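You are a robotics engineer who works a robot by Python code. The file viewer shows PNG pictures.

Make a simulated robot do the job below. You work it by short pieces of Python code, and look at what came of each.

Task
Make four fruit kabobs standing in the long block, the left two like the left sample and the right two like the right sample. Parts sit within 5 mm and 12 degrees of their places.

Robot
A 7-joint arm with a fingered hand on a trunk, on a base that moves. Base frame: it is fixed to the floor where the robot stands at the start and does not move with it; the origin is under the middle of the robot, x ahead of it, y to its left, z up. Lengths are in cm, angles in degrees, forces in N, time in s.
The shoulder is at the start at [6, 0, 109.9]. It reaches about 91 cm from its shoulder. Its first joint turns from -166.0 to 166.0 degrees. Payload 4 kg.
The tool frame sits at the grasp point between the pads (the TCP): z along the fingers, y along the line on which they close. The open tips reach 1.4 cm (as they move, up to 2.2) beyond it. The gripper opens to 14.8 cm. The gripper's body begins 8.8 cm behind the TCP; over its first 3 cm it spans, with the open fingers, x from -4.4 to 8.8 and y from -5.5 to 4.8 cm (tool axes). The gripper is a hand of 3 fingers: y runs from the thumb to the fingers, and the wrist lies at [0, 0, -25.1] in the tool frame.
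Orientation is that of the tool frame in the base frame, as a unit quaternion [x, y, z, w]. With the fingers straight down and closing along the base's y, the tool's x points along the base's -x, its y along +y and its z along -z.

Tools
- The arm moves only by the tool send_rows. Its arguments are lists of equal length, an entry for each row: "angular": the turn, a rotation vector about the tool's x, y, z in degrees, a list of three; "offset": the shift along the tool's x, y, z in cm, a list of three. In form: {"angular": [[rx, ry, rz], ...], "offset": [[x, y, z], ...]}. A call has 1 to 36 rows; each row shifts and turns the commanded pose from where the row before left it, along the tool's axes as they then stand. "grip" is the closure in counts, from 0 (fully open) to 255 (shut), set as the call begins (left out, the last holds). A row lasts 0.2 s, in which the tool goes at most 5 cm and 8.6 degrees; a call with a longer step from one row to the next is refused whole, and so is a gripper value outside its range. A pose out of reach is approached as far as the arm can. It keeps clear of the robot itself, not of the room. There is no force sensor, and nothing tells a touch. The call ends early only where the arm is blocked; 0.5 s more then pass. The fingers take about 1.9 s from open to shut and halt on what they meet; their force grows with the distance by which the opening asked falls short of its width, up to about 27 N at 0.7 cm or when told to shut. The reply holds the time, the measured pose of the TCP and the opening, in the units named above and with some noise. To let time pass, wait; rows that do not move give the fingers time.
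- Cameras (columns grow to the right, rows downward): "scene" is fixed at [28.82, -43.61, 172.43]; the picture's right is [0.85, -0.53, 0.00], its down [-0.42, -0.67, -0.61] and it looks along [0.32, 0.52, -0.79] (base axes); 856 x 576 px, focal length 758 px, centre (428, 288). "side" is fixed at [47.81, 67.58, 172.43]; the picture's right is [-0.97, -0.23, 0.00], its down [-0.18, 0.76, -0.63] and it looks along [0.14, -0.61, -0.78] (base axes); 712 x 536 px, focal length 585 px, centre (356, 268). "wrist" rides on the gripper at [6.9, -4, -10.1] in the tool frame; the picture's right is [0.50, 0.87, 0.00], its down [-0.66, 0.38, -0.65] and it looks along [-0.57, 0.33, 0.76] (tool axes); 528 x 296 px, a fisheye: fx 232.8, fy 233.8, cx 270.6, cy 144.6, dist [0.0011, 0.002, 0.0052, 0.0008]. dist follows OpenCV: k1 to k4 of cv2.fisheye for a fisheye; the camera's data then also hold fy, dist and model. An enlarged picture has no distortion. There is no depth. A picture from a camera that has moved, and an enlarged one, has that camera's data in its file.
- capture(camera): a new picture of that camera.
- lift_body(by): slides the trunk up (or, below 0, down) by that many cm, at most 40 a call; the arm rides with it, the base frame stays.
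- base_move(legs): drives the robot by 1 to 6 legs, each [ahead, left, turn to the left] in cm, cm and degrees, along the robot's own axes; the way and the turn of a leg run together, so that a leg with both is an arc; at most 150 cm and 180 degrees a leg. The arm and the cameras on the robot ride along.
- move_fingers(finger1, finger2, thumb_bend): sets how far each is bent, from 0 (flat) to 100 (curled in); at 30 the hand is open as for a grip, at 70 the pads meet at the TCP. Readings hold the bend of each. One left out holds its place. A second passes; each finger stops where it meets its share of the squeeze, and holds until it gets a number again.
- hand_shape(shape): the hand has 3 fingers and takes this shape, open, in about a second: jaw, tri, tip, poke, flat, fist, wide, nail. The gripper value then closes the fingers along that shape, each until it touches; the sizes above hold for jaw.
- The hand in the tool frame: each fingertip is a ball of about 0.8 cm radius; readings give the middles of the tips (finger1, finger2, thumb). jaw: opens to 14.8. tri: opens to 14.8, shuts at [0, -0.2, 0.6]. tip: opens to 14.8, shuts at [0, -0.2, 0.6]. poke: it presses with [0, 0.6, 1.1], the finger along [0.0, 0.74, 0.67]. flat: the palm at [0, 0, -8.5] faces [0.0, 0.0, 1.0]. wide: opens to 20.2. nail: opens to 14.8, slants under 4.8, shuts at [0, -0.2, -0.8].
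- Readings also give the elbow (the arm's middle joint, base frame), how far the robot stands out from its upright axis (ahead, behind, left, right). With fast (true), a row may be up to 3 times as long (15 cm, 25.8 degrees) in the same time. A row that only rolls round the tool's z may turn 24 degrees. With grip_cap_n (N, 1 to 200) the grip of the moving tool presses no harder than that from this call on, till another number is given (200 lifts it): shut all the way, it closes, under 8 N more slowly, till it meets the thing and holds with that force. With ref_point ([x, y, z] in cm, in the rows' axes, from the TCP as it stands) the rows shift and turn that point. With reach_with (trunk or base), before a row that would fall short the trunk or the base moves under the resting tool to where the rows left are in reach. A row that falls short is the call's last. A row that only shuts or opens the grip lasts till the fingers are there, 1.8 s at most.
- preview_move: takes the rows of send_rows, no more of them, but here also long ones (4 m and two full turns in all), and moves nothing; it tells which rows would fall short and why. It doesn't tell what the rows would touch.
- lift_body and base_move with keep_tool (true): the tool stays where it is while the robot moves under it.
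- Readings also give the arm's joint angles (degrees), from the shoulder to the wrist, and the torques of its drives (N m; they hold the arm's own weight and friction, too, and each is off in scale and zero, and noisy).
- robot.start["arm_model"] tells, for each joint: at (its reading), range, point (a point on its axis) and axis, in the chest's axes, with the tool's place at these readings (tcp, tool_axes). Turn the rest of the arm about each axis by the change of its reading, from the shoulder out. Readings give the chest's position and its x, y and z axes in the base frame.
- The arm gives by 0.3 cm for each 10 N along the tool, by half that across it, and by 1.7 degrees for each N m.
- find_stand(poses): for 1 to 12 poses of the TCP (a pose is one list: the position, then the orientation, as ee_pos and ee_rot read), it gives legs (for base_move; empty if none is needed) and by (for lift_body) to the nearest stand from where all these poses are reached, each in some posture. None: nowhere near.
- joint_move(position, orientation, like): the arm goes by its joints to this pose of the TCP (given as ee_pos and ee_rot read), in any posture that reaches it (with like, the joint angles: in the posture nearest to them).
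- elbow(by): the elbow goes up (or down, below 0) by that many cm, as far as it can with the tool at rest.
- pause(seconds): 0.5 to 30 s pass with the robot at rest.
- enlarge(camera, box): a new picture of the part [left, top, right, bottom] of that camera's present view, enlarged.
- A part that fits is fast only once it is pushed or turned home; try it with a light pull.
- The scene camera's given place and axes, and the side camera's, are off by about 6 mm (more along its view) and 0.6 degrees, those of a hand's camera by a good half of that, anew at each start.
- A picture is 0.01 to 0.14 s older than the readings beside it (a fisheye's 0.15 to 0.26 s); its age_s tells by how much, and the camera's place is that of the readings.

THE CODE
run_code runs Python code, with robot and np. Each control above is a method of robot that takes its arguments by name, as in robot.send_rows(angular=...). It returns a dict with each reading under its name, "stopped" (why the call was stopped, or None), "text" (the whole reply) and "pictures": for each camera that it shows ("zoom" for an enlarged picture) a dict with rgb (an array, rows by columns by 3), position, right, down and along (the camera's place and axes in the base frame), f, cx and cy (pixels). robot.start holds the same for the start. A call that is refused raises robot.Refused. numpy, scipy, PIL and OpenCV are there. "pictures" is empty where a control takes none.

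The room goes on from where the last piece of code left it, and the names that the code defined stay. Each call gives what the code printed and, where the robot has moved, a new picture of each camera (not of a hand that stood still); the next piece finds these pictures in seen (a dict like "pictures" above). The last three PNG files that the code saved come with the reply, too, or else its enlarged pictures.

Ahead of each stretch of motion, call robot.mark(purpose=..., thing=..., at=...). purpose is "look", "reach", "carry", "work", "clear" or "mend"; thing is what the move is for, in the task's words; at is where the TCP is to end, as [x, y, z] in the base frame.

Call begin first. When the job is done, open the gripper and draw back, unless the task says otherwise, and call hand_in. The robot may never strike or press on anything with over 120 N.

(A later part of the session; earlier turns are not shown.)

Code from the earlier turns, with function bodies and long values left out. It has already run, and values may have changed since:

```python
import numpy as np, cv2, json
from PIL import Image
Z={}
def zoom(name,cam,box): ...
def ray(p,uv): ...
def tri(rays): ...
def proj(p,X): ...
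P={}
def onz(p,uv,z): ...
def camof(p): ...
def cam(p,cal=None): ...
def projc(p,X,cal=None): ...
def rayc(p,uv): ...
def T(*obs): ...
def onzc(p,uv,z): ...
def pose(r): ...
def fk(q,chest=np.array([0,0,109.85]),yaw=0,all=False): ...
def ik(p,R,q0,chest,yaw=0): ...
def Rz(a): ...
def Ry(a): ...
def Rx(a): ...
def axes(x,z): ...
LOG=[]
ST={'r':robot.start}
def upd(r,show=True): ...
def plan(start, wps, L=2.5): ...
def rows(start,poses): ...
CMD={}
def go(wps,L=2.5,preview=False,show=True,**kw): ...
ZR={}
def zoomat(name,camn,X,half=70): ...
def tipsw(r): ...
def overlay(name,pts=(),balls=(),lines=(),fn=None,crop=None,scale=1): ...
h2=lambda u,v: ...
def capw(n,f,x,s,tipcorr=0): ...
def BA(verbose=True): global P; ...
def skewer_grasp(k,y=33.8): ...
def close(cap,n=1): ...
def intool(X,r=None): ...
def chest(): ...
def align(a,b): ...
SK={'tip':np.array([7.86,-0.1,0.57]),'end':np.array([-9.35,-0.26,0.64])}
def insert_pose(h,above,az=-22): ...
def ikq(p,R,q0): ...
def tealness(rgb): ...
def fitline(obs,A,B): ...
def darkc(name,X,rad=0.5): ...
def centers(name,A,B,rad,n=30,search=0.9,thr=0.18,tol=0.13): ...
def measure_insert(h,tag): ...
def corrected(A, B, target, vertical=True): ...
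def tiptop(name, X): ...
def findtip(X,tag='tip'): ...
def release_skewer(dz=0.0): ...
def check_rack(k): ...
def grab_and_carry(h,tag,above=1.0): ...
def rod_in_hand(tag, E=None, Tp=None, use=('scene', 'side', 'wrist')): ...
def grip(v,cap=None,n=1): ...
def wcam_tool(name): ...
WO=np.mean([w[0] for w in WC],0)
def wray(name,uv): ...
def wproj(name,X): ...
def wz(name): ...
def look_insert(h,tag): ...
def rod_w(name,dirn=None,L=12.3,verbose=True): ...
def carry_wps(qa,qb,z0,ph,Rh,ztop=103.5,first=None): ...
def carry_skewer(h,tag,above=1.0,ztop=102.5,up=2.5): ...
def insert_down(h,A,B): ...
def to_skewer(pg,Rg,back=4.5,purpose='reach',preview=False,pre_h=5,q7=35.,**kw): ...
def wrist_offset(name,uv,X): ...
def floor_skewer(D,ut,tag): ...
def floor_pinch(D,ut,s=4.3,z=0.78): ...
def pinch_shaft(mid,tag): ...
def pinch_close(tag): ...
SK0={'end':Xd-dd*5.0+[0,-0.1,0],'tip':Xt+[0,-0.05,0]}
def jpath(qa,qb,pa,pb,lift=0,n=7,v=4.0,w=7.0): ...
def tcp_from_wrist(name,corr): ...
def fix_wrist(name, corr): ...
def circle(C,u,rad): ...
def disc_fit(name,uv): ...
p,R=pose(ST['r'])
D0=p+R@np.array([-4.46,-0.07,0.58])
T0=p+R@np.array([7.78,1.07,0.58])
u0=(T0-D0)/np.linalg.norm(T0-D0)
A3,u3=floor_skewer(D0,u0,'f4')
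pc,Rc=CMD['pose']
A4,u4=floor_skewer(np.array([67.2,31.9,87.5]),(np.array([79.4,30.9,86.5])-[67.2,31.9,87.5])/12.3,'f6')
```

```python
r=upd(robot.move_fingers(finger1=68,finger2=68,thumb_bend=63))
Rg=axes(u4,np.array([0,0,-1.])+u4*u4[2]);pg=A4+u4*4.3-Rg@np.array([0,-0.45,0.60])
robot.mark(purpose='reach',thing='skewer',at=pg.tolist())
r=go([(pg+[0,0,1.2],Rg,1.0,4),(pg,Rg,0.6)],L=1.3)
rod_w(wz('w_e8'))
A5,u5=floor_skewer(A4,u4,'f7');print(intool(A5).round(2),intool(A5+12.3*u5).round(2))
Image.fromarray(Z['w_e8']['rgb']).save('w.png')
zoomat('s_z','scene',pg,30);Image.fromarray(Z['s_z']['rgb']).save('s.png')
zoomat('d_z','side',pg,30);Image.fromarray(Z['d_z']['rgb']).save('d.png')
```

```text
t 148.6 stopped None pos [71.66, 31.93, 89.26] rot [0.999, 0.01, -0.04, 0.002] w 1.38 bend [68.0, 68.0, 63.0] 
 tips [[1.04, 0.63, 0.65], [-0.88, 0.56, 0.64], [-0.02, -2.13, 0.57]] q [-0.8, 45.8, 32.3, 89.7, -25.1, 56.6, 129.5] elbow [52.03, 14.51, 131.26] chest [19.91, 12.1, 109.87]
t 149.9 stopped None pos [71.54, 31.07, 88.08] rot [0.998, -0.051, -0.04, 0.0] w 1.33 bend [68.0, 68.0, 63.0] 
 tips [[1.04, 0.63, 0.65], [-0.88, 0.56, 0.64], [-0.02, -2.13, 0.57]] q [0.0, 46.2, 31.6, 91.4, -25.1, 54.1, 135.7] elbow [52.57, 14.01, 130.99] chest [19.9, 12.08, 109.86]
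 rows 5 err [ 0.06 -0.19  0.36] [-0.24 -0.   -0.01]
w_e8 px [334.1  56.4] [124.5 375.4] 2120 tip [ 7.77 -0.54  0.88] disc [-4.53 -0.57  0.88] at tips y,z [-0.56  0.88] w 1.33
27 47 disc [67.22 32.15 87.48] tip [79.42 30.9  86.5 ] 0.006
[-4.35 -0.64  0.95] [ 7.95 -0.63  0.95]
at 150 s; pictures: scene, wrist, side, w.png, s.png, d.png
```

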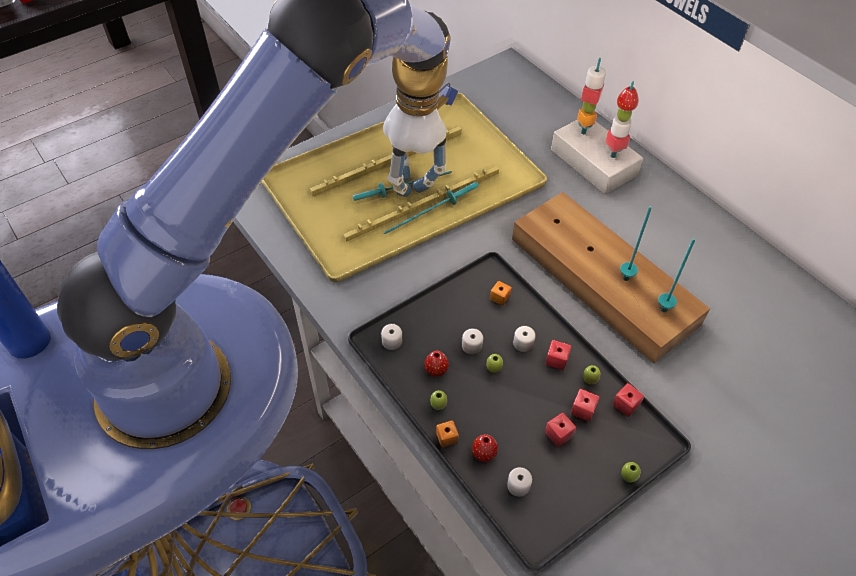

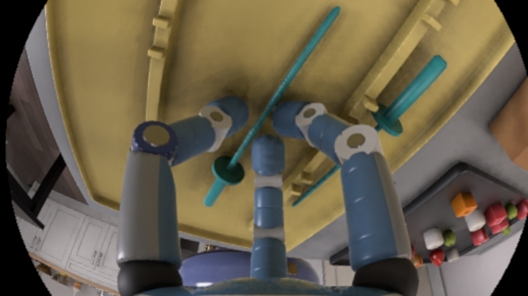

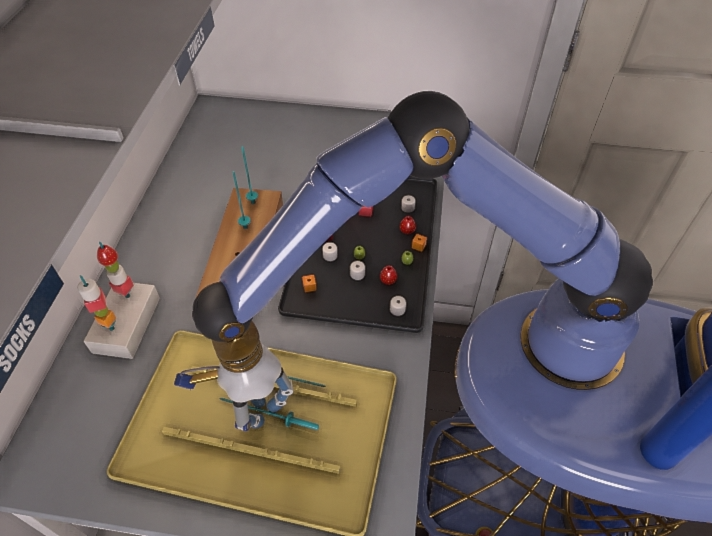

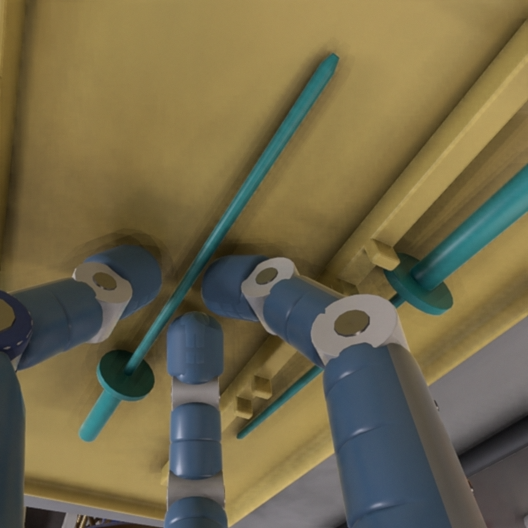

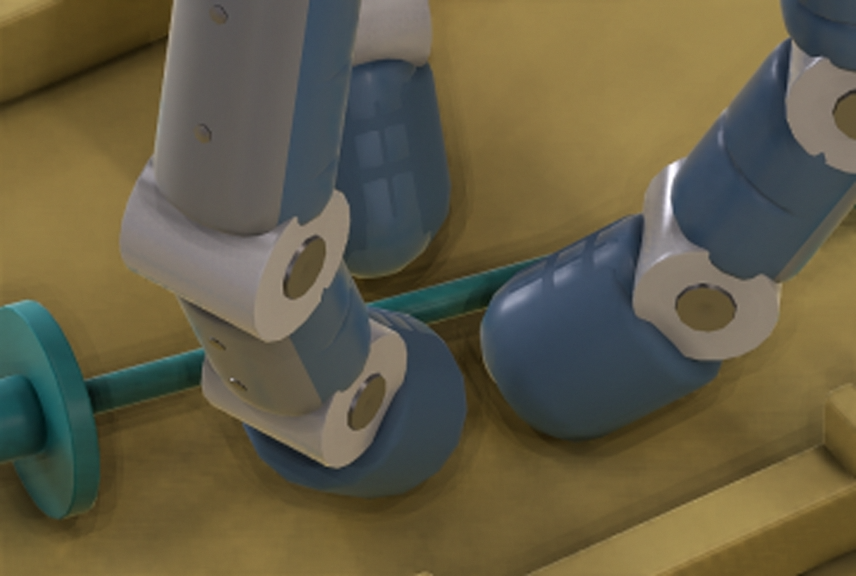

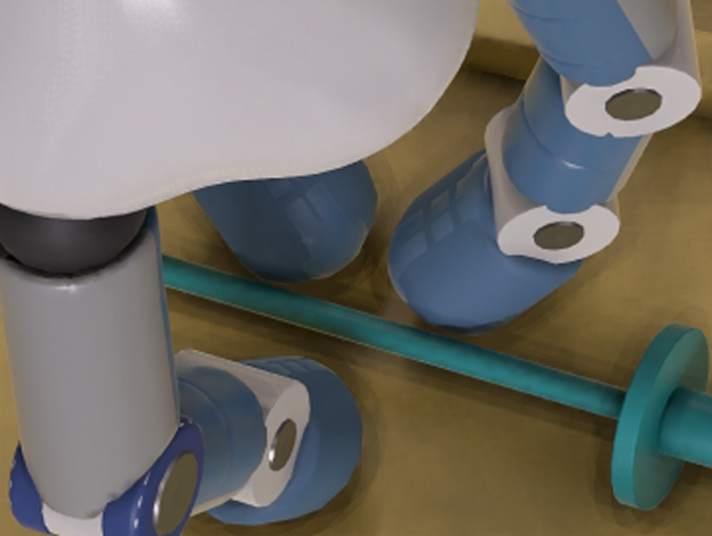

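```python
def rod_w2(name,L=17.15):
    p=Z[name];t1,t2=tealness(p['rgb']);m=((t1>0.14)&(t2<0.06)).astype(np.uint8)
    m=cv2.morphologyEx(m,cv2.MORPH_OPEN,np.ones((3,3),np.uint8))
    n,lab,st,ce=cv2.connectedComponentsWithStats(m)
    a,b=wproj(name,[-4.3,-0.3,0.55]),wproj(name,[8,-0.3,0.55]);u=(b-a)/np.linalg.norm(b-a)
    ys,xs=np.nonzero(lab);k=p['f']/11.3
    def ext(X,sg,dd):
        c=wproj(name,X);i=np.argmin((xs-c[0])**2+(ys-c[1])**2)
        ys2,xs2=np.nonzero(lab==lab[ys[i],xs[i]]);pt=np.stack([xs2,ys2],1).astype(float);s=sg*pt@u
        return pt[s>s.max()-dd*k].mean(0)
    tipc=ext([6.5,-0.3,0.55],1,0.1);endc=ext([-8,-0.3,0.55],-1,0.25)
    d1,d2=wray(name,tipc),wray(name,endc);d1=d1/d1[2];d2=d2/d2[2]
    h=L/np.linalg.norm(d1-d2);Xt=WO+h*d1;Xe=WO+h*d2;mid=Xe+(Xt-Xe)*(-Xe[0])/(Xt[0]-Xe[0])
    return Xt,Xe,mid,tipc,endc
rowsx=[]
for n in Z:
    if n.startswith('w') and n in ZR and Z[n]['rgb'].shape[:2]==Z['w_e8']['rgb'].shape[:2]:
        try:
            Xt,Xe,mid,tc,ec=rod_w2(n)
            try: m1=rod_w(n,verbose=False)[2][2]
            except: m1=np.nan
            if -1<mid[2]<3: rowsx.append((ZR[n]['time'],n,ZR[n]['gripper_width'],ZR[n]['bend'],mid[1:].round(2),round(m1,2),Xt[:2].round(2),Xe[:2].round(2),tc.round(0),ec.round(0)))
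        except Exception as e: pass
for x in sorted(rowsx,key=lambda x:x[0]): print(*x)
print(ST['r']['joint torques'],[ (l['time'],l['joint torques']) for l in LOG[-12:]])
```

```text
9.3 w_3 0.41 [70.0, 70.0, 68.0] [-0.19  1.02] 1.04 [ 7.55 -0.24] [-9.6  -0.13] [444.   1.] [128. 477.]
9.3 w_3b 0.41 [70.0, 70.0, 68.0] [-0.38  0.68] 0.57 [ 8.07 -0.49] [-9.08 -0.26] [373.  45.] [ 91. 480.]
11.0 w_4 0.41 [71.0, 71.0, 68.0] [-0.25  0.67] 0.5 [ 8.07 -0.14] [-9.08 -0.37] [386.  55.] [ 89. 479.]
15.6 w_i1 0.41 [71.0, 71.0, 68.0] [-0.29  0.66] 0.5 [ 8.08 -0.17] [-9.07 -0.42] [359.  53.] [ 89. 438.]
18.7 w_i3 0.41 [71.0, 71.0, 68.0] [0.36 2.52] 0.49 [8.23 0.48] [-8.92  0.23] [359.  53.] [110. 409.]
19.5 w_i4 0.39 [71.0, 71.0, 68.0] [0.4  2.66] 0.47 [8.36 0.55] [-8.79  0.24] [363.  49.] [111. 405.]
27.9 w_k 2.64 [63.0, 63.0, 63.0] [-0.31  0.66] 0.55 [ 8.13 -0.32] [-9.02 -0.3 ] [381.  47.] [ 91. 479.]
29.2 w_g 0.44 [70.0, 69.0, 68.0] [-0.3   0.57] 0.46 [ 8.13 -0.23] [-9.02 -0.39] [360.  50.] [ 89. 440.]
39.9 w_k3 2.59 [63.0, 63.0, 63.0] [-1.71 -0.8 ] 0.55 [ 7.98 -0.79] [-9.06 -2.75] [355.  48.] [ 28. 452.]
41.8 w_k3b 0.77 [70.0, 70.0, 68.0] [-0.93  0.26] 0.56 [ 7.9  -0.37] [-9.21 -1.59] [352.  59.] [ 61. 440.]
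44.5 w_l2 0.64 [69.0, 68.0, 68.0] [-0.19  2.01] 1.07 [8.02 0.19] [-9.11 -0.63] [351.  58.] [ 90. 414.]
44.5 w_l3 0.64 [69.0, 68.0, 68.0] [-0.21  2.02] 1.07 [8.02 0.2 ] [-9.11 -0.66] [351.  58.] [ 89. 413.]
47.9 w_m1 2.06 [64.0, 64.0, 64.0] [-1.78 -0.57] 0.83 [ 8.01 -1.01] [-9.06 -2.65] [344.  39.] [ 32. 448.]
48.4 w_m2 2.03 [64.0, 64.0, 64.0] [-1.7  -0.65] 0.71 [ 7.97 -0.9 ] [-9.09 -2.62] [348.  45.] [ 32. 451.]
49.5 w_m3 0.16 [69.0, 70.0, 69.0] [-0.95  0.21] 0.62 [ 8.02 -0.53] [-9.1  -1.44] [351.  48.] [ 65. 441.]
50.2 w_m4 0.02 [70.0, 70.0, 70.0] [-0.72  0.2 ] 0.45 [ 8.   -0.25] [-9.12 -1.26] [360.  57.] [ 68. 442.]
51.7 w_m5 0.03 [70.0, 70.0, 70.0] [-0.75  0.2 ] 0.45 [ 8.   -0.26] [-9.11 -1.3 ] [360.  57.] [ 68. 442.]
53.2 w_l1 0.03 [70.0, 70.0, 70.0] [-0.24  0.51] 0.41 [ 8.04 -0.3 ] [-9.11 -0.17] [355.  52.] [ 93. 443.]
53.2 w_l5 0.03 [70.0, 70.0, 70.0] [-0.23  0.52] 0.4 [ 8.04 -0.29] [-9.11 -0.16] [356.  52.] [ 93. 443.]
63.6 w_n1 2.44 [63.0, 63.0, 64.0] [-0.3   0.93] 0.81 [ 8.08 -0.32] [-9.07 -0.27] [350.  47.] [ 93. 434.]
64.9 w_n2 0.38 [69.0, 69.0, 68.0] [-0.26  0.8 ] 0.67 [ 8.06 -0.42] [-9.08 -0.08] [348.  46.] [ 96. 438.]
65.9 w_n3 0.39 [70.0, 70.0, 68.0] [-0.28  0.72] 0.56 [ 8.07 -0.23] [-9.08 -0.34] [356.  52.] [ 91. 438.]
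67.0 w_n4 0.39 [70.0, 70.0, 68.0] [-0.22  0.9 ] 0.64 [ 8.09 -0.07] [-9.06 -0.39] [359.  54.] [ 91. 434.]
68.5 w_n5 0.47 [70.0, 70.0, 68.0] [-0.29  0.61] 0.53 [ 8.03 -0.2 ] [-9.12 -0.38] [357.  55.] [ 89. 440.]
70.0 w_n6 0.41 [70.0, 70.0, 68.0] [-0.22  0.76] 0.57 [ 8.04 -0.09] [-9.1  -0.38] [359.  56.] [ 90. 437.]
75.4 w_j3 0.41 [70.0, 70.0, 68.0] [-0.26  0.78] 0.6 [ 8.05 -0.09] [-9.1  -0.46] [359.  56.] [ 88. 436.]
78.1 w_in 0.41 [70.0, 70.0, 68.0] [0.43 2.76] 0.59 [8.2  0.59] [-8.94  0.24] [359.  56.] [111. 405.]
94.1 w_f2 2.52 [63.0, 63.0, 63.0] [-0.34  2.1 ] 1.93 [ 7.96 -0.31] [-9.19 -0.36] [333.  48.] [ 95. 415.]
95.0 w_g1 2.54 [64.0, 63.0, 63.0] [-0.16  0.94] 0.82 [ 7.88 -0.14] [-9.27 -0.18] [350.  61.] [ 93. 437.]
97.3 w_g2 0.18 [70.0, 70.0, 69.0] [-0.22  0.87] 0.73 [ 7.94 -0.28] [-9.21 -0.15] [348.  55.] [ 94. 438.]
98.1 w_g3 0.17 [70.0, 70.0, 69.0] [-0.09  1.3 ] 0.9 [ 7.97 -0.07] [-9.18 -0.1 ] [350.  57.] [ 97. 430.]
99.6 w_g4 0.17 [70.0, 70.0, 69.0] [-0.08  1.35] 0.92 [ 7.98 -0.05] [-9.17 -0.11] [350.  57.] [ 97. 429.]
101.1 w_g5 0.17 [70.0, 70.0, 69.0] [-0.08  1.35] 0.92 [ 7.98 -0.05] [-9.17 -0.11] [350.  57.] [ 97. 429.]
139.1 w_e 2.39 [62.0, 62.0, 62.0] [-0.34  1.25] 1.12 [ 7.93 -0.43] [-9.22 -0.23] [338.  50.] [ 94. 430.]
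139.8 w_e1 2.37 [63.0, 62.0, 62.0] [-0.4   0.87] 0.78 [ 7.83 -0.5 ] [-9.32 -0.27] [337.  55.] [ 91. 438.]
141.1 w_e2 1.59 [63.0, 65.0, 67.0] [-0.32  0.87] 0.76 [ 7.85 -0.25] [-9.3  -0.39] [346.  60.] [ 89. 437.]
142.1 w_e3 1.15 [63.0, 66.0, 70.0] [0.14 0.84] 0.66 [7.83 0.82] [-9.26 -0.66] [379.  88.] [ 83. 436.]
143.1 w_e4 1.02 [63.0, 65.0, 72.0] [0.28 0.79] 0.57 [7.82 0.9 ] [-9.28 -0.47] [382.  91.] [ 87. 438.]
144.1 w_e5 1.06 [62.0, 65.0, 73.0] [0.34 0.85] 0.58 [7.8 1.2] [-9.25 -0.68] [390.  98.] [ 83. 435.]
145.6 w_e6 0.72 [62.0, 67.0, 75.0] [0.41 2.3 ] nan [7.63 1.46] [-9.36 -0.88] [372.  98.] [ 85. 410.]
147.7 w_e7 0.97 [67.0, 67.0, 65.0] [0.26 2.13] 1.87 [7.67 1.19] [-9.36 -0.88] [368.  93.] [ 84. 413.]
149.9 w_e8 1.33 [68.0, 68.0, 63.0] [-0.52  0.99] 0.88 [ 7.77 -0.51] [-9.38 -0.52] [334.  56.] [ 86. 435.]
[-0.24, -14.47, 1.85, -3.63, 0.17, 0.06, -0.01] [(137.1, [0.2, -13.15, 1.67, -4.39, 0.04, 0.04, -0.03]), (139.1, [0.27, -15.96, 2.16, -4.52, 0.0, -0.01, -0.01]), (139.8, [-0.21, -14.13, 1.82, -3.26, 0.16, -0.07, 0.0]), (141.1, [-0.37, -13.9, 1.95, -3.81, 0.26, 0.0, -0.04]), (142.1, [0.64, -13.46, 1.75, -3.9, 0.0, 0.19, -0.06]), (143.1, [0.47, -14.09, 1.48, -3.79, 0.02, 0.21, -0.01]), (144.1, [0.09, -15.18, 2.27, -4.89, 0.1, 0.15, -0.05]), (145.6, [0.1, -15.26, 2.0, -4.75, 0.04, 0.07, -0.04]), (147.2, [-0.1, -15.34, 2.12, -4.84, 0.04, 0.06, -0.03]), (147.7, [0.01, -15.61, 2.14, -4.58, -0.02, 0.06, -0.06]), (148.6, [0.11, -15.32, 2.09, -4.6, 0.03, 0.08, -0.08]), (149.9, [-0.24, -14.47, 1.85, -3.63, 0.17, 0.06, -0.01])]
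at 150 s; pictures: none, as the robot has not moved
```

```python
pc,Rc=CMD['pose']
uh=u5.copy();uh[2]*=0.5;uh/=np.linalg.norm(uh)
Rg=axes(uh,np.array([0,0,-1.])+uh*uh[2])
pg=pc-1.2*np.array([u5[0],u5[1],0])+Rc[:,1]*(-0.12);pg[2]=pc[2]-0.02
robot.mark(purpose='reach',thing='skewer',at=pg.tolist())
r=go([(pc+[0,0,0.6],Rc,0.7),(pg+[0,0,0.6],Rg,1.0,4),(pg,Rg,0.5)],L=1.0)
print(r['joint torques'])
A6,u6=floor_skewer(A5,u5,'f8');print(intool(A6).round(2),intool(A6+12.3*u6).round(2))
print([np.round(x,2) for x in rod_w2(wz('w_e9'))])
Image.fromarray(Z['w_e9']['rgb']).save('w.png')
zoomat('d_z','side',pg,30);Image.fromarray(Z['d_z']['rgb']).save('d.png')
```

```text
t 150.8 stopped None pos [70.33, 31.5, 87.93] rot [0.999, -0.05, -0.022, 0.001] w 1.34 bend [68.0, 68.0, 63.0] 
 tips [[1.04, 0.63, 0.65], [-0.88, 0.56, 0.64], [-0.02, -2.13, 0.57]] q [-0.9, 43.4, 30.9, 96.3, -25.9, 50.0, 138.2] elbow [51.5, 14.39, 132.13] chest [19.91, 12.09, 109.85]
 rows 4 err [ 0.02 -0.01  0.23] [-0.22  0.24  0.14]
[-0.09, -13.4, 1.7, -3.9, 0.0, 0.04, -0.06]
34 39 disc [67.22 32.15 87.48] tip [79.42 30.96 86.5 ] 0.006
[-3.14 -0.34  0.59] [ 9.15 -0.38  1.03]
[array([ 8.83, -0.48,  0.71]), array([-8.32, -0.25,  0.71]), array([ 0.  , -0.36,  0.71]), array([373.12,   6.68]), array([ 98.14, 430.15])]
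at 151 s; pictures: scene, wrist, side, w.png, d.png
```

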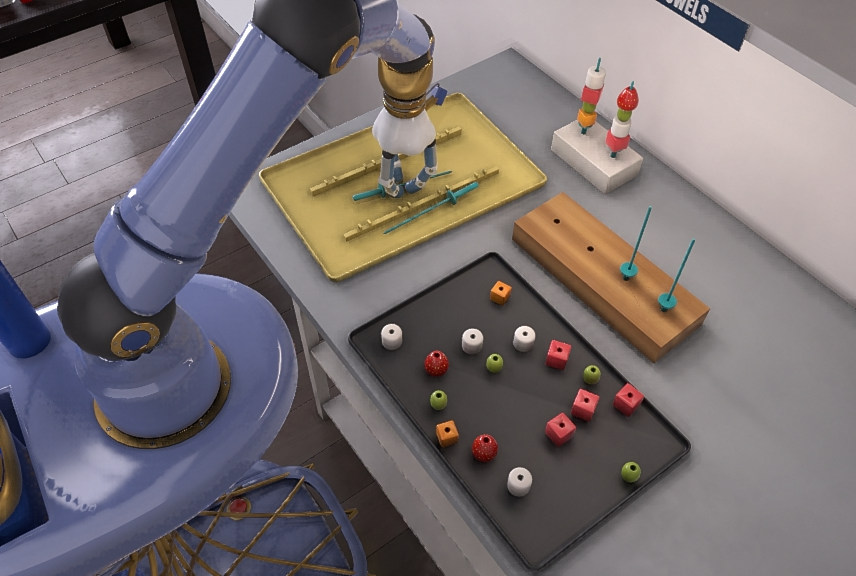

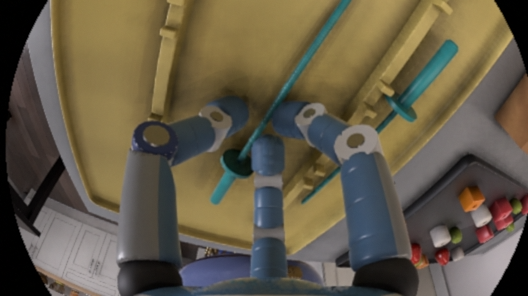

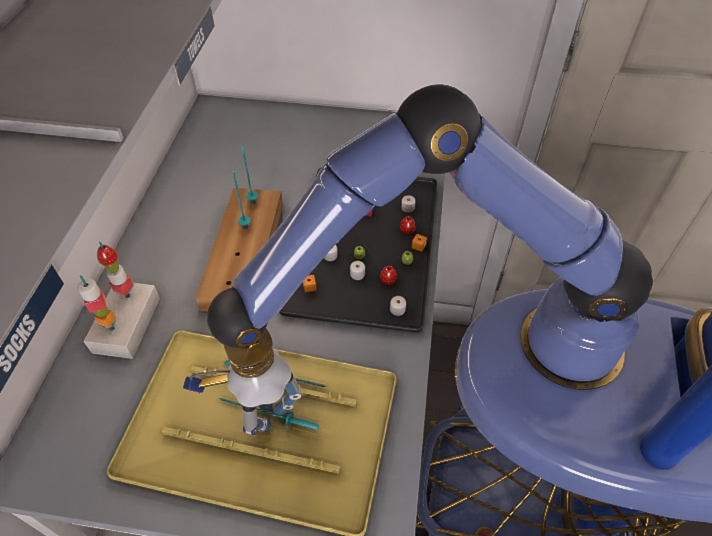

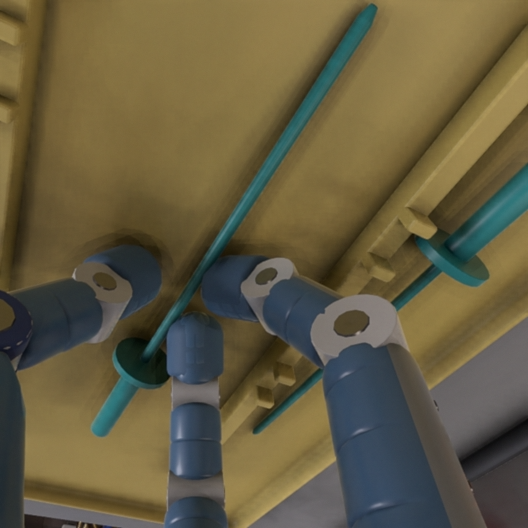

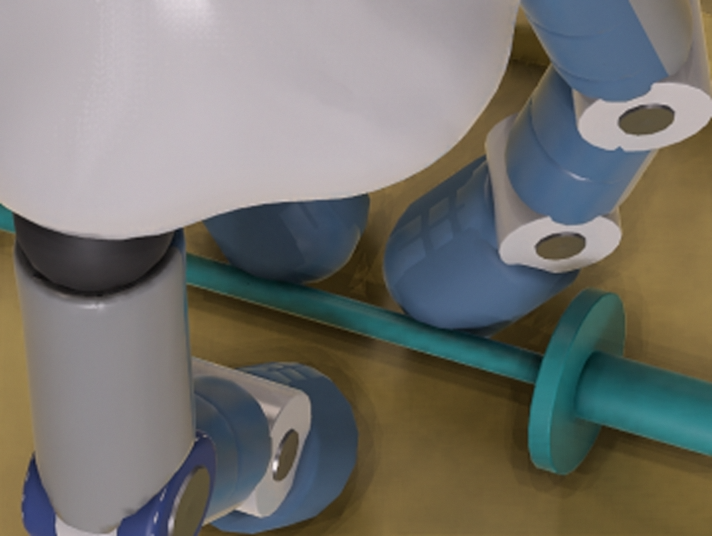

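```python
def inhand(tag,D,u):
    A,uu=floor_skewer(D,u,tag);a,b=intool(A),intool(A+12.3*uu);m=a+(b-a)*(-a[0])/(b[0]-a[0])
    x=rod_w2(wz('w_'+tag));print('  in tool',a.round(2),b.round(2),'mid',m[1:].round(2),'| wrist',x[2][1:].round(2),x[3].round(1),x[4].round(1));return A,uu
r=upd(robot.move_fingers(thumb_bend=70));r=upd(robot.pause(seconds=0.8))
A7,u7=inhand('g1',A6,u6)
Image.fromarray(Z['w_g1']['rgb']).save('w.png')
zoomat('d_z','side',pg,30);Image.fromarray(Z['d_z']['rgb']).save('d.png')
```

```text
t 151.9 stopped None pos [70.3, 31.56, 88.06] rot [0.999, -0.048, -0.023, -0.001] w 1.11 bend [68.0, 68.0, 66.0] 
 tips [[1.04, 0.63, 0.65], [-0.88, 0.56, 0.64], [-0.02, -1.84, 0.7]] q [-0.8, 43.3, 31.0, 96.3, -25.7, 50.0, 138.1] elbow [51.39, 14.36, 132.12] chest [19.88, 12.1, 109.85]
t 152.7 stopped None pos [70.3, 31.56, 88.07] rot [0.999, -0.048, -0.023, -0.001] w 1.07 bend [68.0, 68.0, 66.0] 
 tips [[1.04, 0.63, 0.65], [-0.88, 0.56, 0.64], [-0.02, -1.84, 0.7]] q [-0.8, 43.3, 31.0, 96.3, -25.7, 50.0, 138.1] elbow [51.39, 14.36, 132.12] chest [19.88, 12.1, 109.85]
34 41 disc [67.22 32.15 87.48] tip [79.44 31.14 86.5 ] 0.006
  in tool [-3.09 -0.3   0.74] [ 9.2  -0.46  1.15] mid [-0.34  0.84] | wrist [-0.36  0.62] [372.6   0.9] [100.2 431.6]
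at 153 s; pictures: scene, wrist, side, w.png, d.png
```

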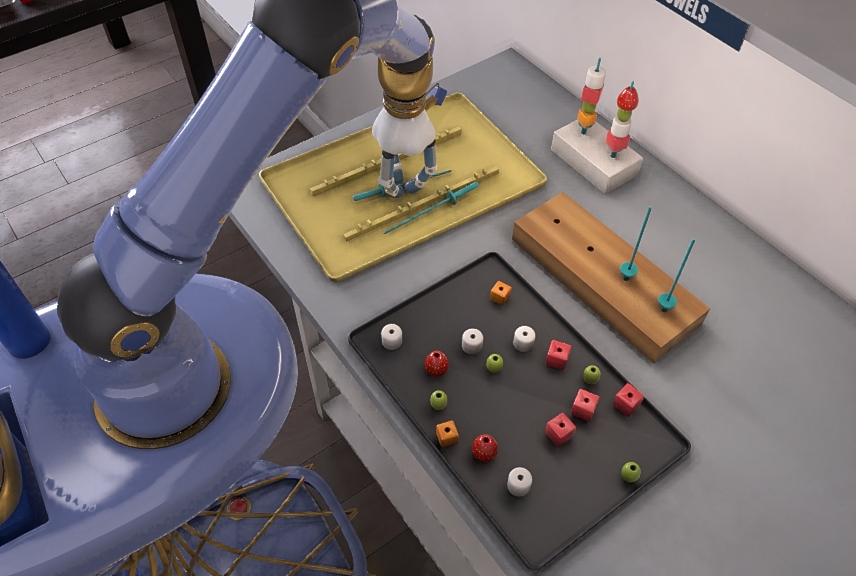

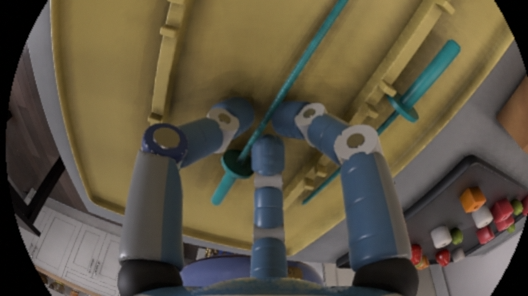

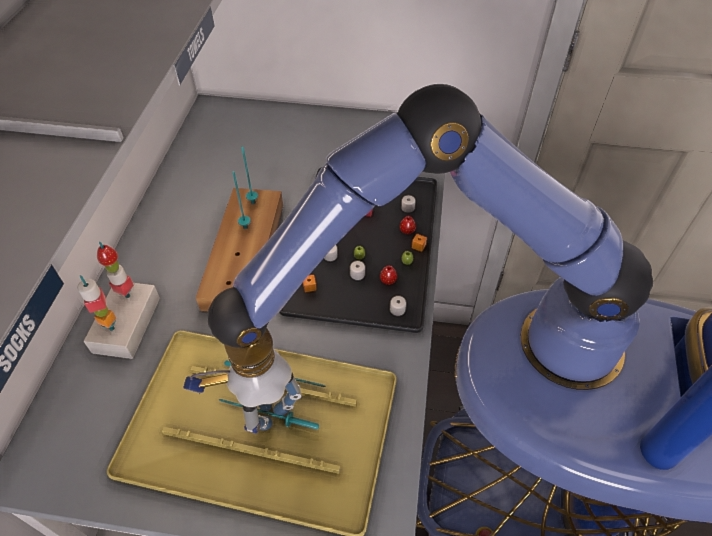

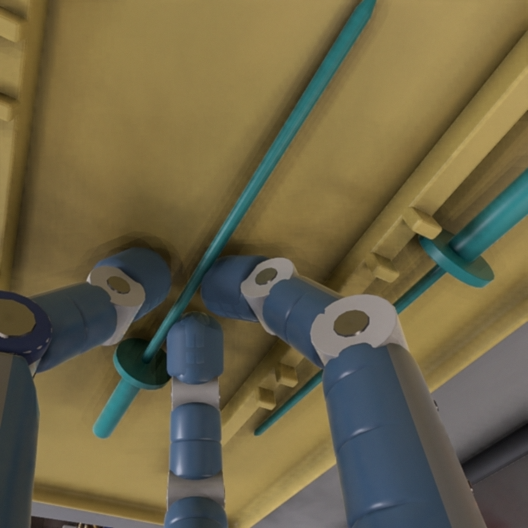

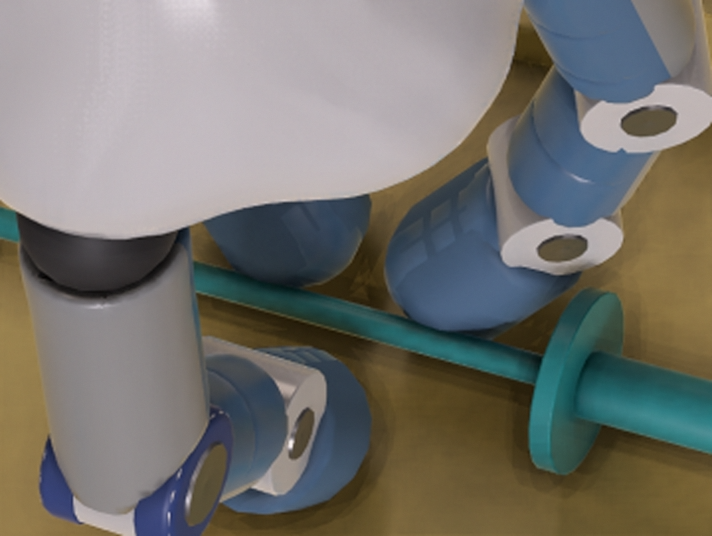

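```python
pc,Rc=CMD['pose'];pg=pc+[0,0,0.2]
r=go([(pg,Rc,0.5)],L=0.8);print(r['joint torques'])
r=upd(robot.move_fingers(thumb_bend=70));print(r['joint torques'])
A7,u7=inhand('g2',A7,u7)
Image.fromarray(Z['w_g2']['rgb']).save('w.png')
zoomat('d_z','side',pg,30);Image.fromarray(Z['d_z']['rgb']).save('d.png')
```

```text
t 153.4 stopped None pos [70.41, 31.44, 88.12] rot [0.999, -0.05, -0.022, -0.001] w 1.01 bend [68.0, 68.0, 66.0] 
 tips [[1.04, 0.63, 0.65], [-0.88, 0.56, 0.64], [-0.07, -1.68, 0.62]] q [-0.8, 43.4, 30.9, 96.0, -25.7, 50.3, 138.0] elbow [51.41, 14.17, 132.22] chest [19.9, 12.1, 109.84]
 rows 1 err [ 0.1  -0.07  0.22] [0.01 0.23 0.13]
[-0.08, -13.87, 1.43, -4.48, -0.1, 0.16, 0.01]
t 154.7 stopped None pos [70.31, 31.32, 88.0] rot [0.998, -0.051, -0.023, 0.001] w 0.4 bend [67.0, 67.0, 70.0] 
 tips [[1.08, 0.82, 0.68], [-0.97, 0.69, 0.61], [-0.01, -0.89, 0.59]] q [-0.8, 43.4, 30.9, 96.1, -25.8, 50.2, 138.1] elbow [51.24, 14.04, 132.05] chest [19.9, 12.1, 109.85]
[0.08, -14.27, 1.98, -4.65, 0.03, 0.14, 0.0]
32 32 disc [67.2  31.85 87.52] tip [79.39 30.6  86.48] 0.004
  in tool [-3.13 -0.22  0.63] [ 9.17 -0.21  1.1 ] mid [-0.21  0.75] | wrist [-0.18  0.59] [382.4  10.9] [101.4 433.1]
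at 155 s; pictures: scene, wrist, side, w.png, d.png
```

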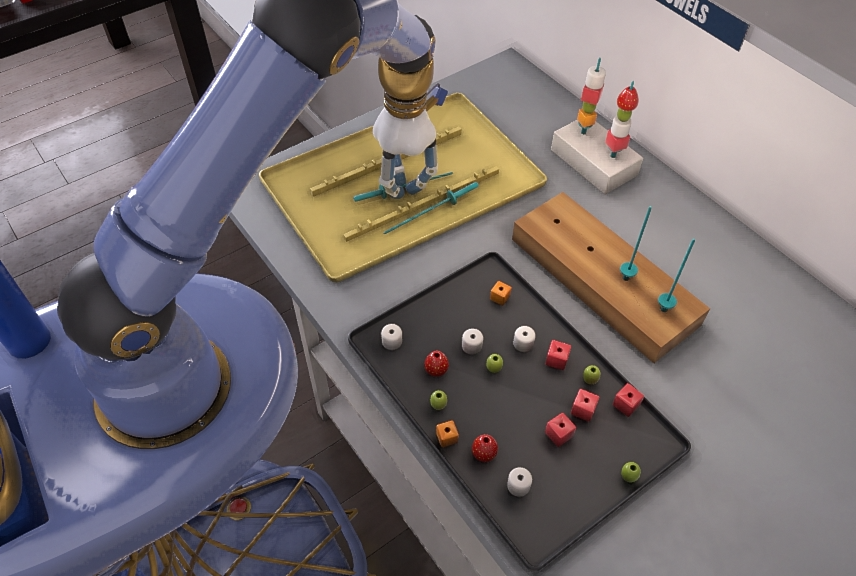

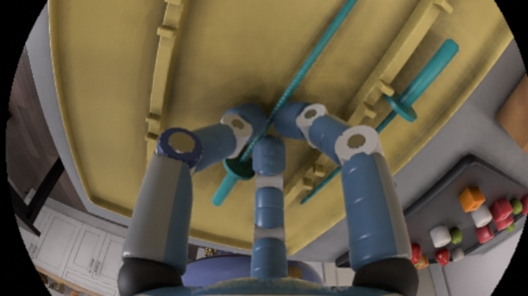

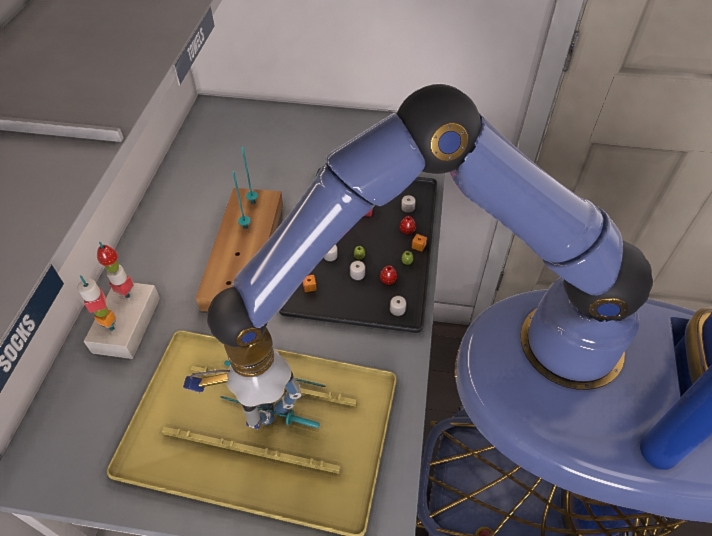

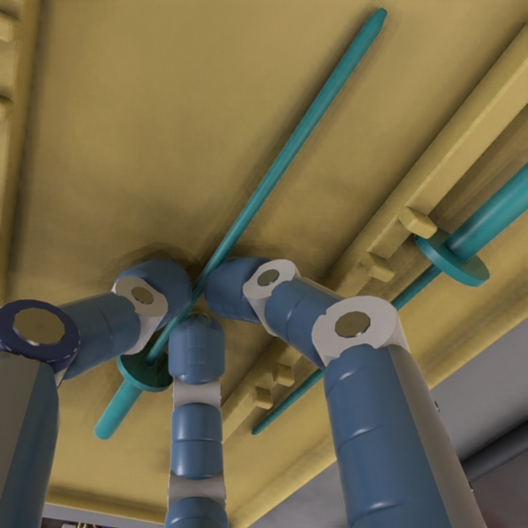

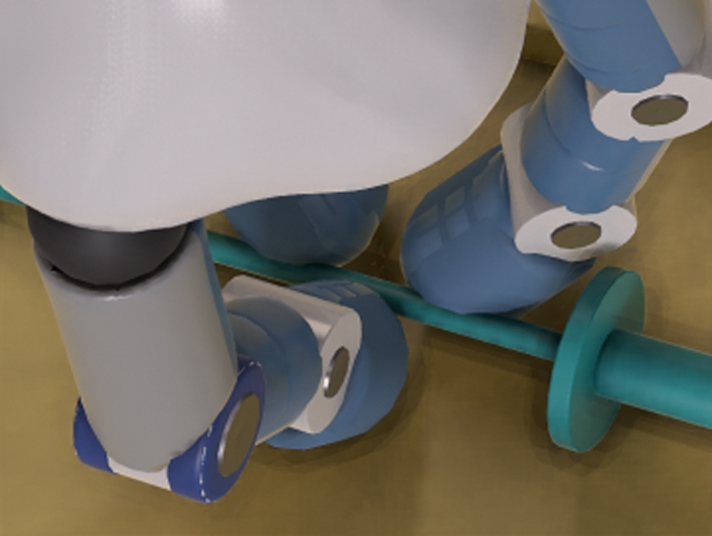

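```python
pc,Rc=CMD['pose'];robot.mark(purpose='carry',thing='skewer',at=(pc+[0,0,0.9]).tolist())
r=go([(pc+[0,0,0.9],Rc,0.6)],L=1.3)
A8,u8=inhand('g3',A7+[0,0,0.9],u7)
r=upd(robot.pause(seconds=1.5))
A8,u8=inhand('g4',A8,u8)
Image.fromarray(Z['w_g4']['rgb']).save('w.png')
zoomat('d_z','side',pg+[0,0,0.9],30);Image.fromarray(Z['d_z']['rgb']).save('d.png')
```

```text
t 155.6 stopped None pos [70.31, 31.41, 88.88] rot [0.998, -0.051, -0.022, 0.001] w 0.47 bend [67.0, 67.0, 70.0] 
 tips [[0.93, 0.88, 0.79], [-0.99, 0.77, 0.69], [-0.04, -0.79, 0.61]] q [-0.6, 42.5, 31.2, 96.0, -25.2, 51.2, 137.7] elbow [51.13, 14.11, 132.65] chest [19.91, 12.1, 109.85]
 rows 3 err [ 0.   -0.1   0.08] [-0.22  0.25  0.02]
34 29 disc [67.21 32.02 88.32] tip [79.3  29.76 87.33] 0.003
  in tool [-3.12 -0.3   0.7 ] [9.13 0.72 1.15] mid [-0.04  0.82] | wrist [-0.05  0.62] [408.3  36.2] [ 90.5 428.8]
t 157.1 stopped None pos [70.31, 31.42, 88.87] rot [0.998, -0.051, -0.022, 0.001] w 0.47 bend [67.0, 67.0, 70.0] 
 tips [[0.93, 0.88, 0.79], [-0.99, 0.77, 0.69], [-0.04, -0.79, 0.61]] q [-0.6, 42.5, 31.2, 95.9, -25.1, 51.2, 137.6] elbow [51.13, 14.11, 132.65] chest [19.91, 12.1, 109.85]
35 28 disc [67.21 32.03 88.31] tip [79.26 29.77 87.32] 0.003
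  in tool [-3.12 -0.3   0.69] [9.13 0.72 1.16] mid [-0.04  0.81] | wrist [-0.05  0.62] [408.3  36.2] [ 90.5 428.9]
at 157 s; pictures: scene, wrist, side, w.png, d.png
```

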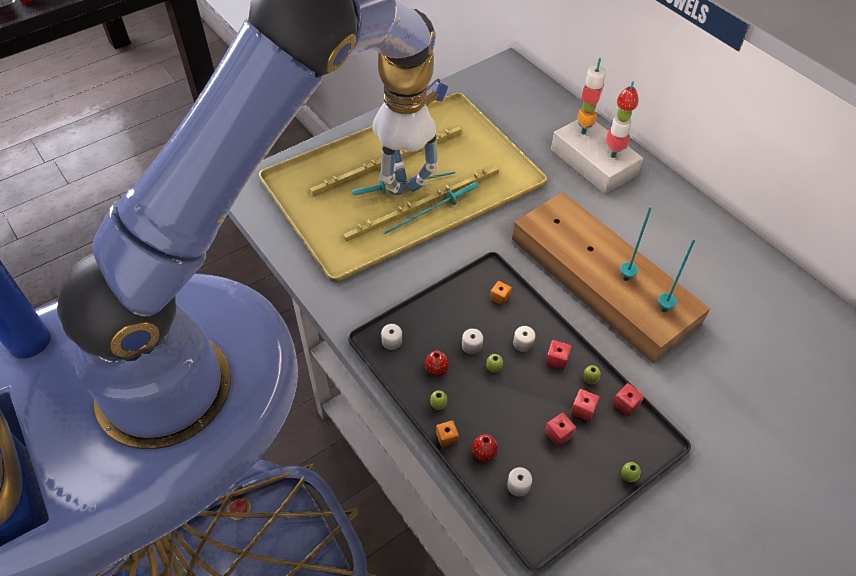

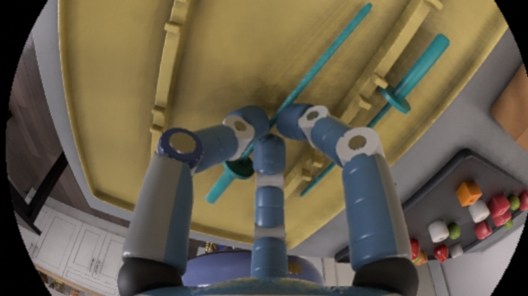

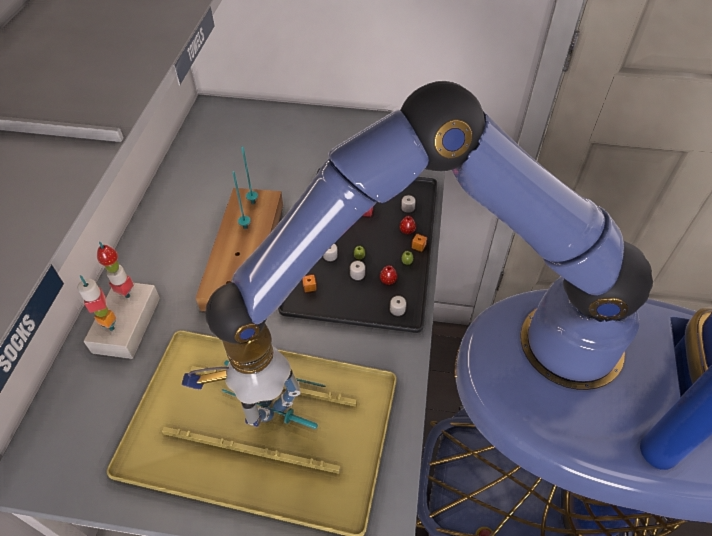

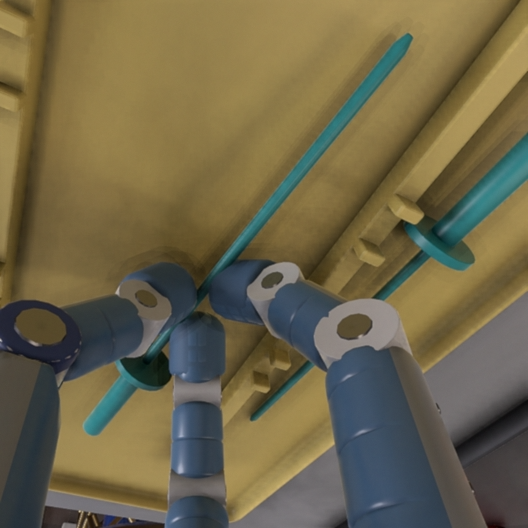

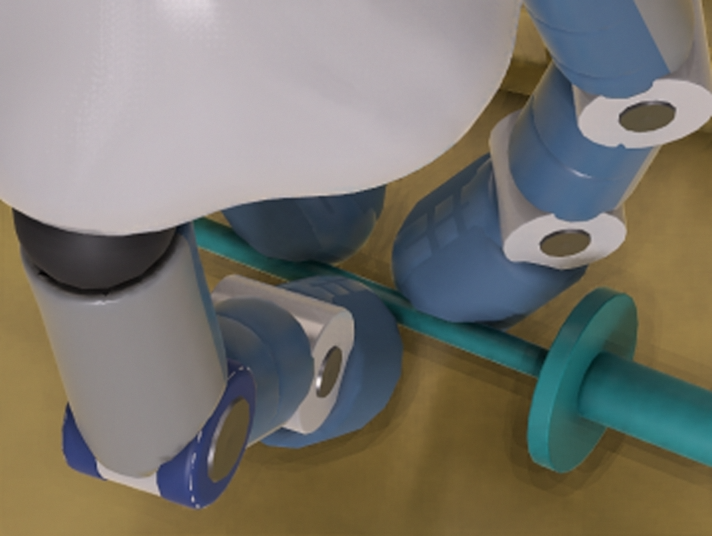

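```python
a,b=intool(A8),intool(A8+12.3*u8);uu=(b-a)/np.linalg.norm(b-a)
SK0['end']=a-4.95*uu;SK0['tip']=b;print(SK0)
def carry_skewer2(h,tag,above=1.0,ztop=101.5,up=2.5,preview=False):
    SK.update({k:v.copy() for k,v in SK0.items()})
    pc,Rc=CMD['pose'];p2=pc+[0,0,up]
    qa,_=ikq(p2,Rc,np.array(ST['r']['joint angles']))
    ph,Rh=insert_pose(P[h],above)
    qb,e=ikq(ph,Rh,np.array([0,45,0,120,0,-75,90.]));print(qa.round(0),qb.round(0),e)
    wps=carry_wps(qa,qb,p2[2],ph,Rh,first=[(p2,Rc,1.5)],ztop=ztop)
    wps=[(w[0],w[1],min(w[2],3.5),6.0) for w in wps]
    poses=plan(CMD['pose'],wps,3)
    if preview:
        for p,R in poses: print(p.round(1),(p+R@SK['end']).round(1),(p+R@SK['tip']).round(1),(p-25.1*R[:,2]).round(1))
        go(wps,L=3,preview=True);return
    robot.mark(purpose='carry',thing='skewer',at=ph.tolist())
    r=go(wps,L=3);print([np.round(x,2) for x in rod_w2(wz('w_'+tag))])
    return look_insert(h,tag)
carry_skewer2('h2','i2',preview=True)
```

```text
{'end': array([-8.05069006, -0.70466882,  0.50473616]), 'tip': array([9.12816649, 0.71889225, 1.15501406])}
[-22.  36.   1.  96.   1.  51. 118.] [ -3.  48.   0. 124.  25. -85.  82.] 0.00010246034370751945
[70.3 31.5 89.1] [62.4 33.  88.9] [79.3 29.9 87.6] [ 71.3  31.4 114.2]
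[70.4 31.5 89.9] [62.4 33.  89.7] [79.3 29.9 88.4] [ 71.3  31.4 114.9]
[70.8 31.5 91.2] [62.9 33.1 90.8] [79.8 29.9 89.9] [ 71.1  31.  116.3]
[71.9 31.5 92.9] [64.  33.1 92. ] [80.9 29.9 92. ] [ 70.7  30.3 117.9]
[73.4 31.4 94.5] [65.6 33.1 93.1] [82.5 29.7 94.5] [ 70.   29.2 119.3]
[75.  31.  96.2] [67.4 32.9 94.1] [84.  29.3 96.9] [ 69.2  27.9 120.4]
[76.5 30.3 97.6] [69.2 32.3 94.8] [85.4 28.4 99.2] [ 68.2  26.7 121.1]
[77.9 29.4 98.9] [70.9 31.5 95.4] [ 86.5  27.3 101.4] [ 67.2  25.6 121.3]
[79.1 28.1 99.9] [72.6 30.4 95.7] [ 87.4  25.8 103.2] [ 66.1  24.4 121.1]
[ 80.3  26.5 100.7] [74.3 29.  95.8] [ 88.1  24.  104.8] [ 65.1  23.3 120.4]
[ 81.2  24.7 101.1] [75.8 27.3 95.7] [ 88.6  22.1 106.1] [ 64.1  22.2 119.3]
[ 82.1  22.7 101.4] [77.3 25.3 95.4] [ 88.8  20.  107.1] [ 63.2  21.2 117.8]
[ 82.7  20.6 101.5] [78.6 23.1 95. ] [ 88.8  17.8 107.9] [ 62.3  20.2 116.1]
[ 83.3  18.4 101.5] [79.9 20.8 94.5] [ 88.6  15.6 108.5] [ 61.6  19.2 114.2]
[ 83.7  16.1 101.5] [81.  18.3 94.2] [ 88.3  13.5 109.1] [ 61.1  18.3 112.2]
[ 84.   13.8 101.5] [82.1 15.7 93.9] [ 87.9  11.5 109.5] [ 60.8  17.5 110.2]
[ 84.3  11.6 101.5] [83.  13.1 93.6] [ 87.4   9.6 109.9] [ 60.6  16.6 108. ]
[ 84.5   9.5 101.1] [83.8 10.6 93.2] [ 86.9   7.9 109.9] [ 60.6  15.9 105.6]
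[ 84.6   7.4 100.5] [84.6  8.  92.4] [ 86.4   6.3 109.5] [ 60.9  15.1 102.8]
[84.7  5.9 99.8] [85.1  6.  91.7] [ 85.9   5.2 108.9] [ 61.2  14.5 100.3]
[84.8  4.9 99.3] [85.5  4.7 91.2] [ 85.7   4.5 108.5] [61.4 14.1 98.8]
[84.8  4.5 99.1] [85.6  4.3 91.1] [ 85.6   4.3 108.3] [61.6 13.9 98.2]
22 rows: every row is in reach
fingertips at the last pose, as now bent (base frame): [[85.1, 3.4, 100.3], [85.2, 3.4, 98.3], [85.7, 4.9, 99.2]]
at 157 s; pictures: scene, wrist, side
```

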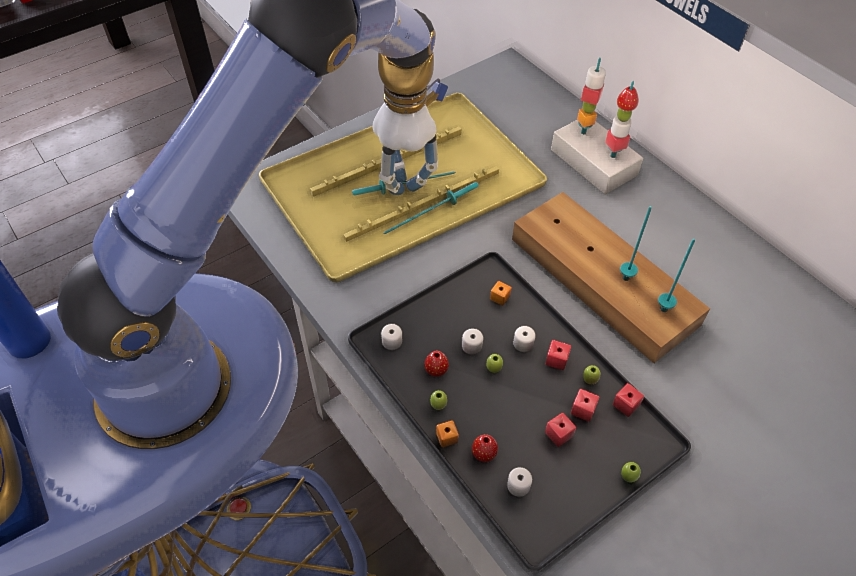

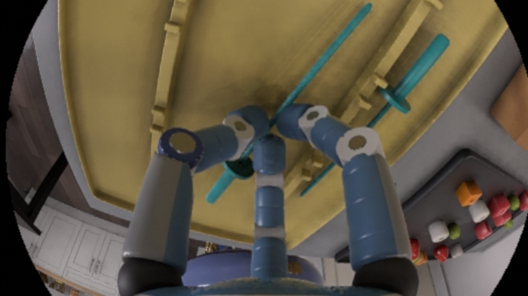

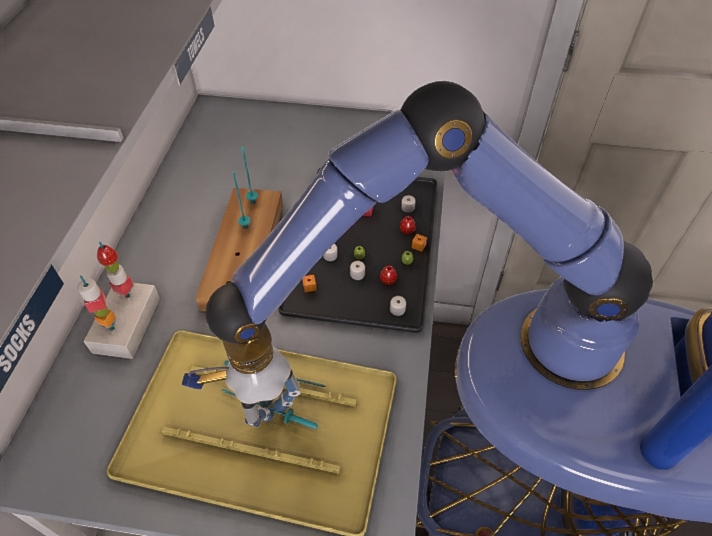

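```python
A,B=carry_skewer2('h2','i2')
Image.fromarray(Z['w_i2']['rgb']).save('w.png')
```

```text
[-22.  36.   1.  96.   1.  51. 118.] [ -3.  48.   0. 124.  25. -85.  82.] 0.00010246034370751945
t 162.2 stopped None pos [84.85, 4.28, 99.19] rot [0.686, -0.102, 0.701, 0.166] w 0.46 bend [67.0, 69.0, 70.0] 
 tips [[1.02, 0.83, 0.66], [-0.98, 0.29, 0.62], [0.0, -0.85, 0.76]] q [-55.9, 79.3, -62.0, 123.7, 34.6, -53.3, 135.7] elbow [47.46, 37.74, 114.53] chest [19.91, 12.1, 109.89]
 rows 22 err [ 0.03 -0.27  0.06] [-0.12  0.03  0.13]
[array([3.67, 9.15, 8.21]), array([-13.47,   9.78,   8.21]), array([0.  , 9.29, 8.21]), array([385.05, 236.65]), array([218.84, 420.65])]
scene 0 0 widths [0 0]
  hole [400.6 367. ] 1.03 [-0.8 -0.1]
side 0 0 widths [0 0]
  hole [363.8 337.3] 2.85 [-6.5 -5.3]
end [85.61  4.   91.13] tip [ 85.62   4.03 108.38] sd nan tilt [0.03 0.12] in tool [-8.05 -0.7   0.5 ] [9.13 0.72 1.16]
hole (array([85.67367201,  4.25978441, 90.16480877]), [np.float64(0.1367336304069563), np.float64(0.1367336304069667)])
tip [ 83.97   2.87 109.98] [0.64 0.64]
offset of end from hole [ 0.03 -0.28  2.66]
at 163 s; pictures: scene, wrist, side, s.png, d.png, w.png
```

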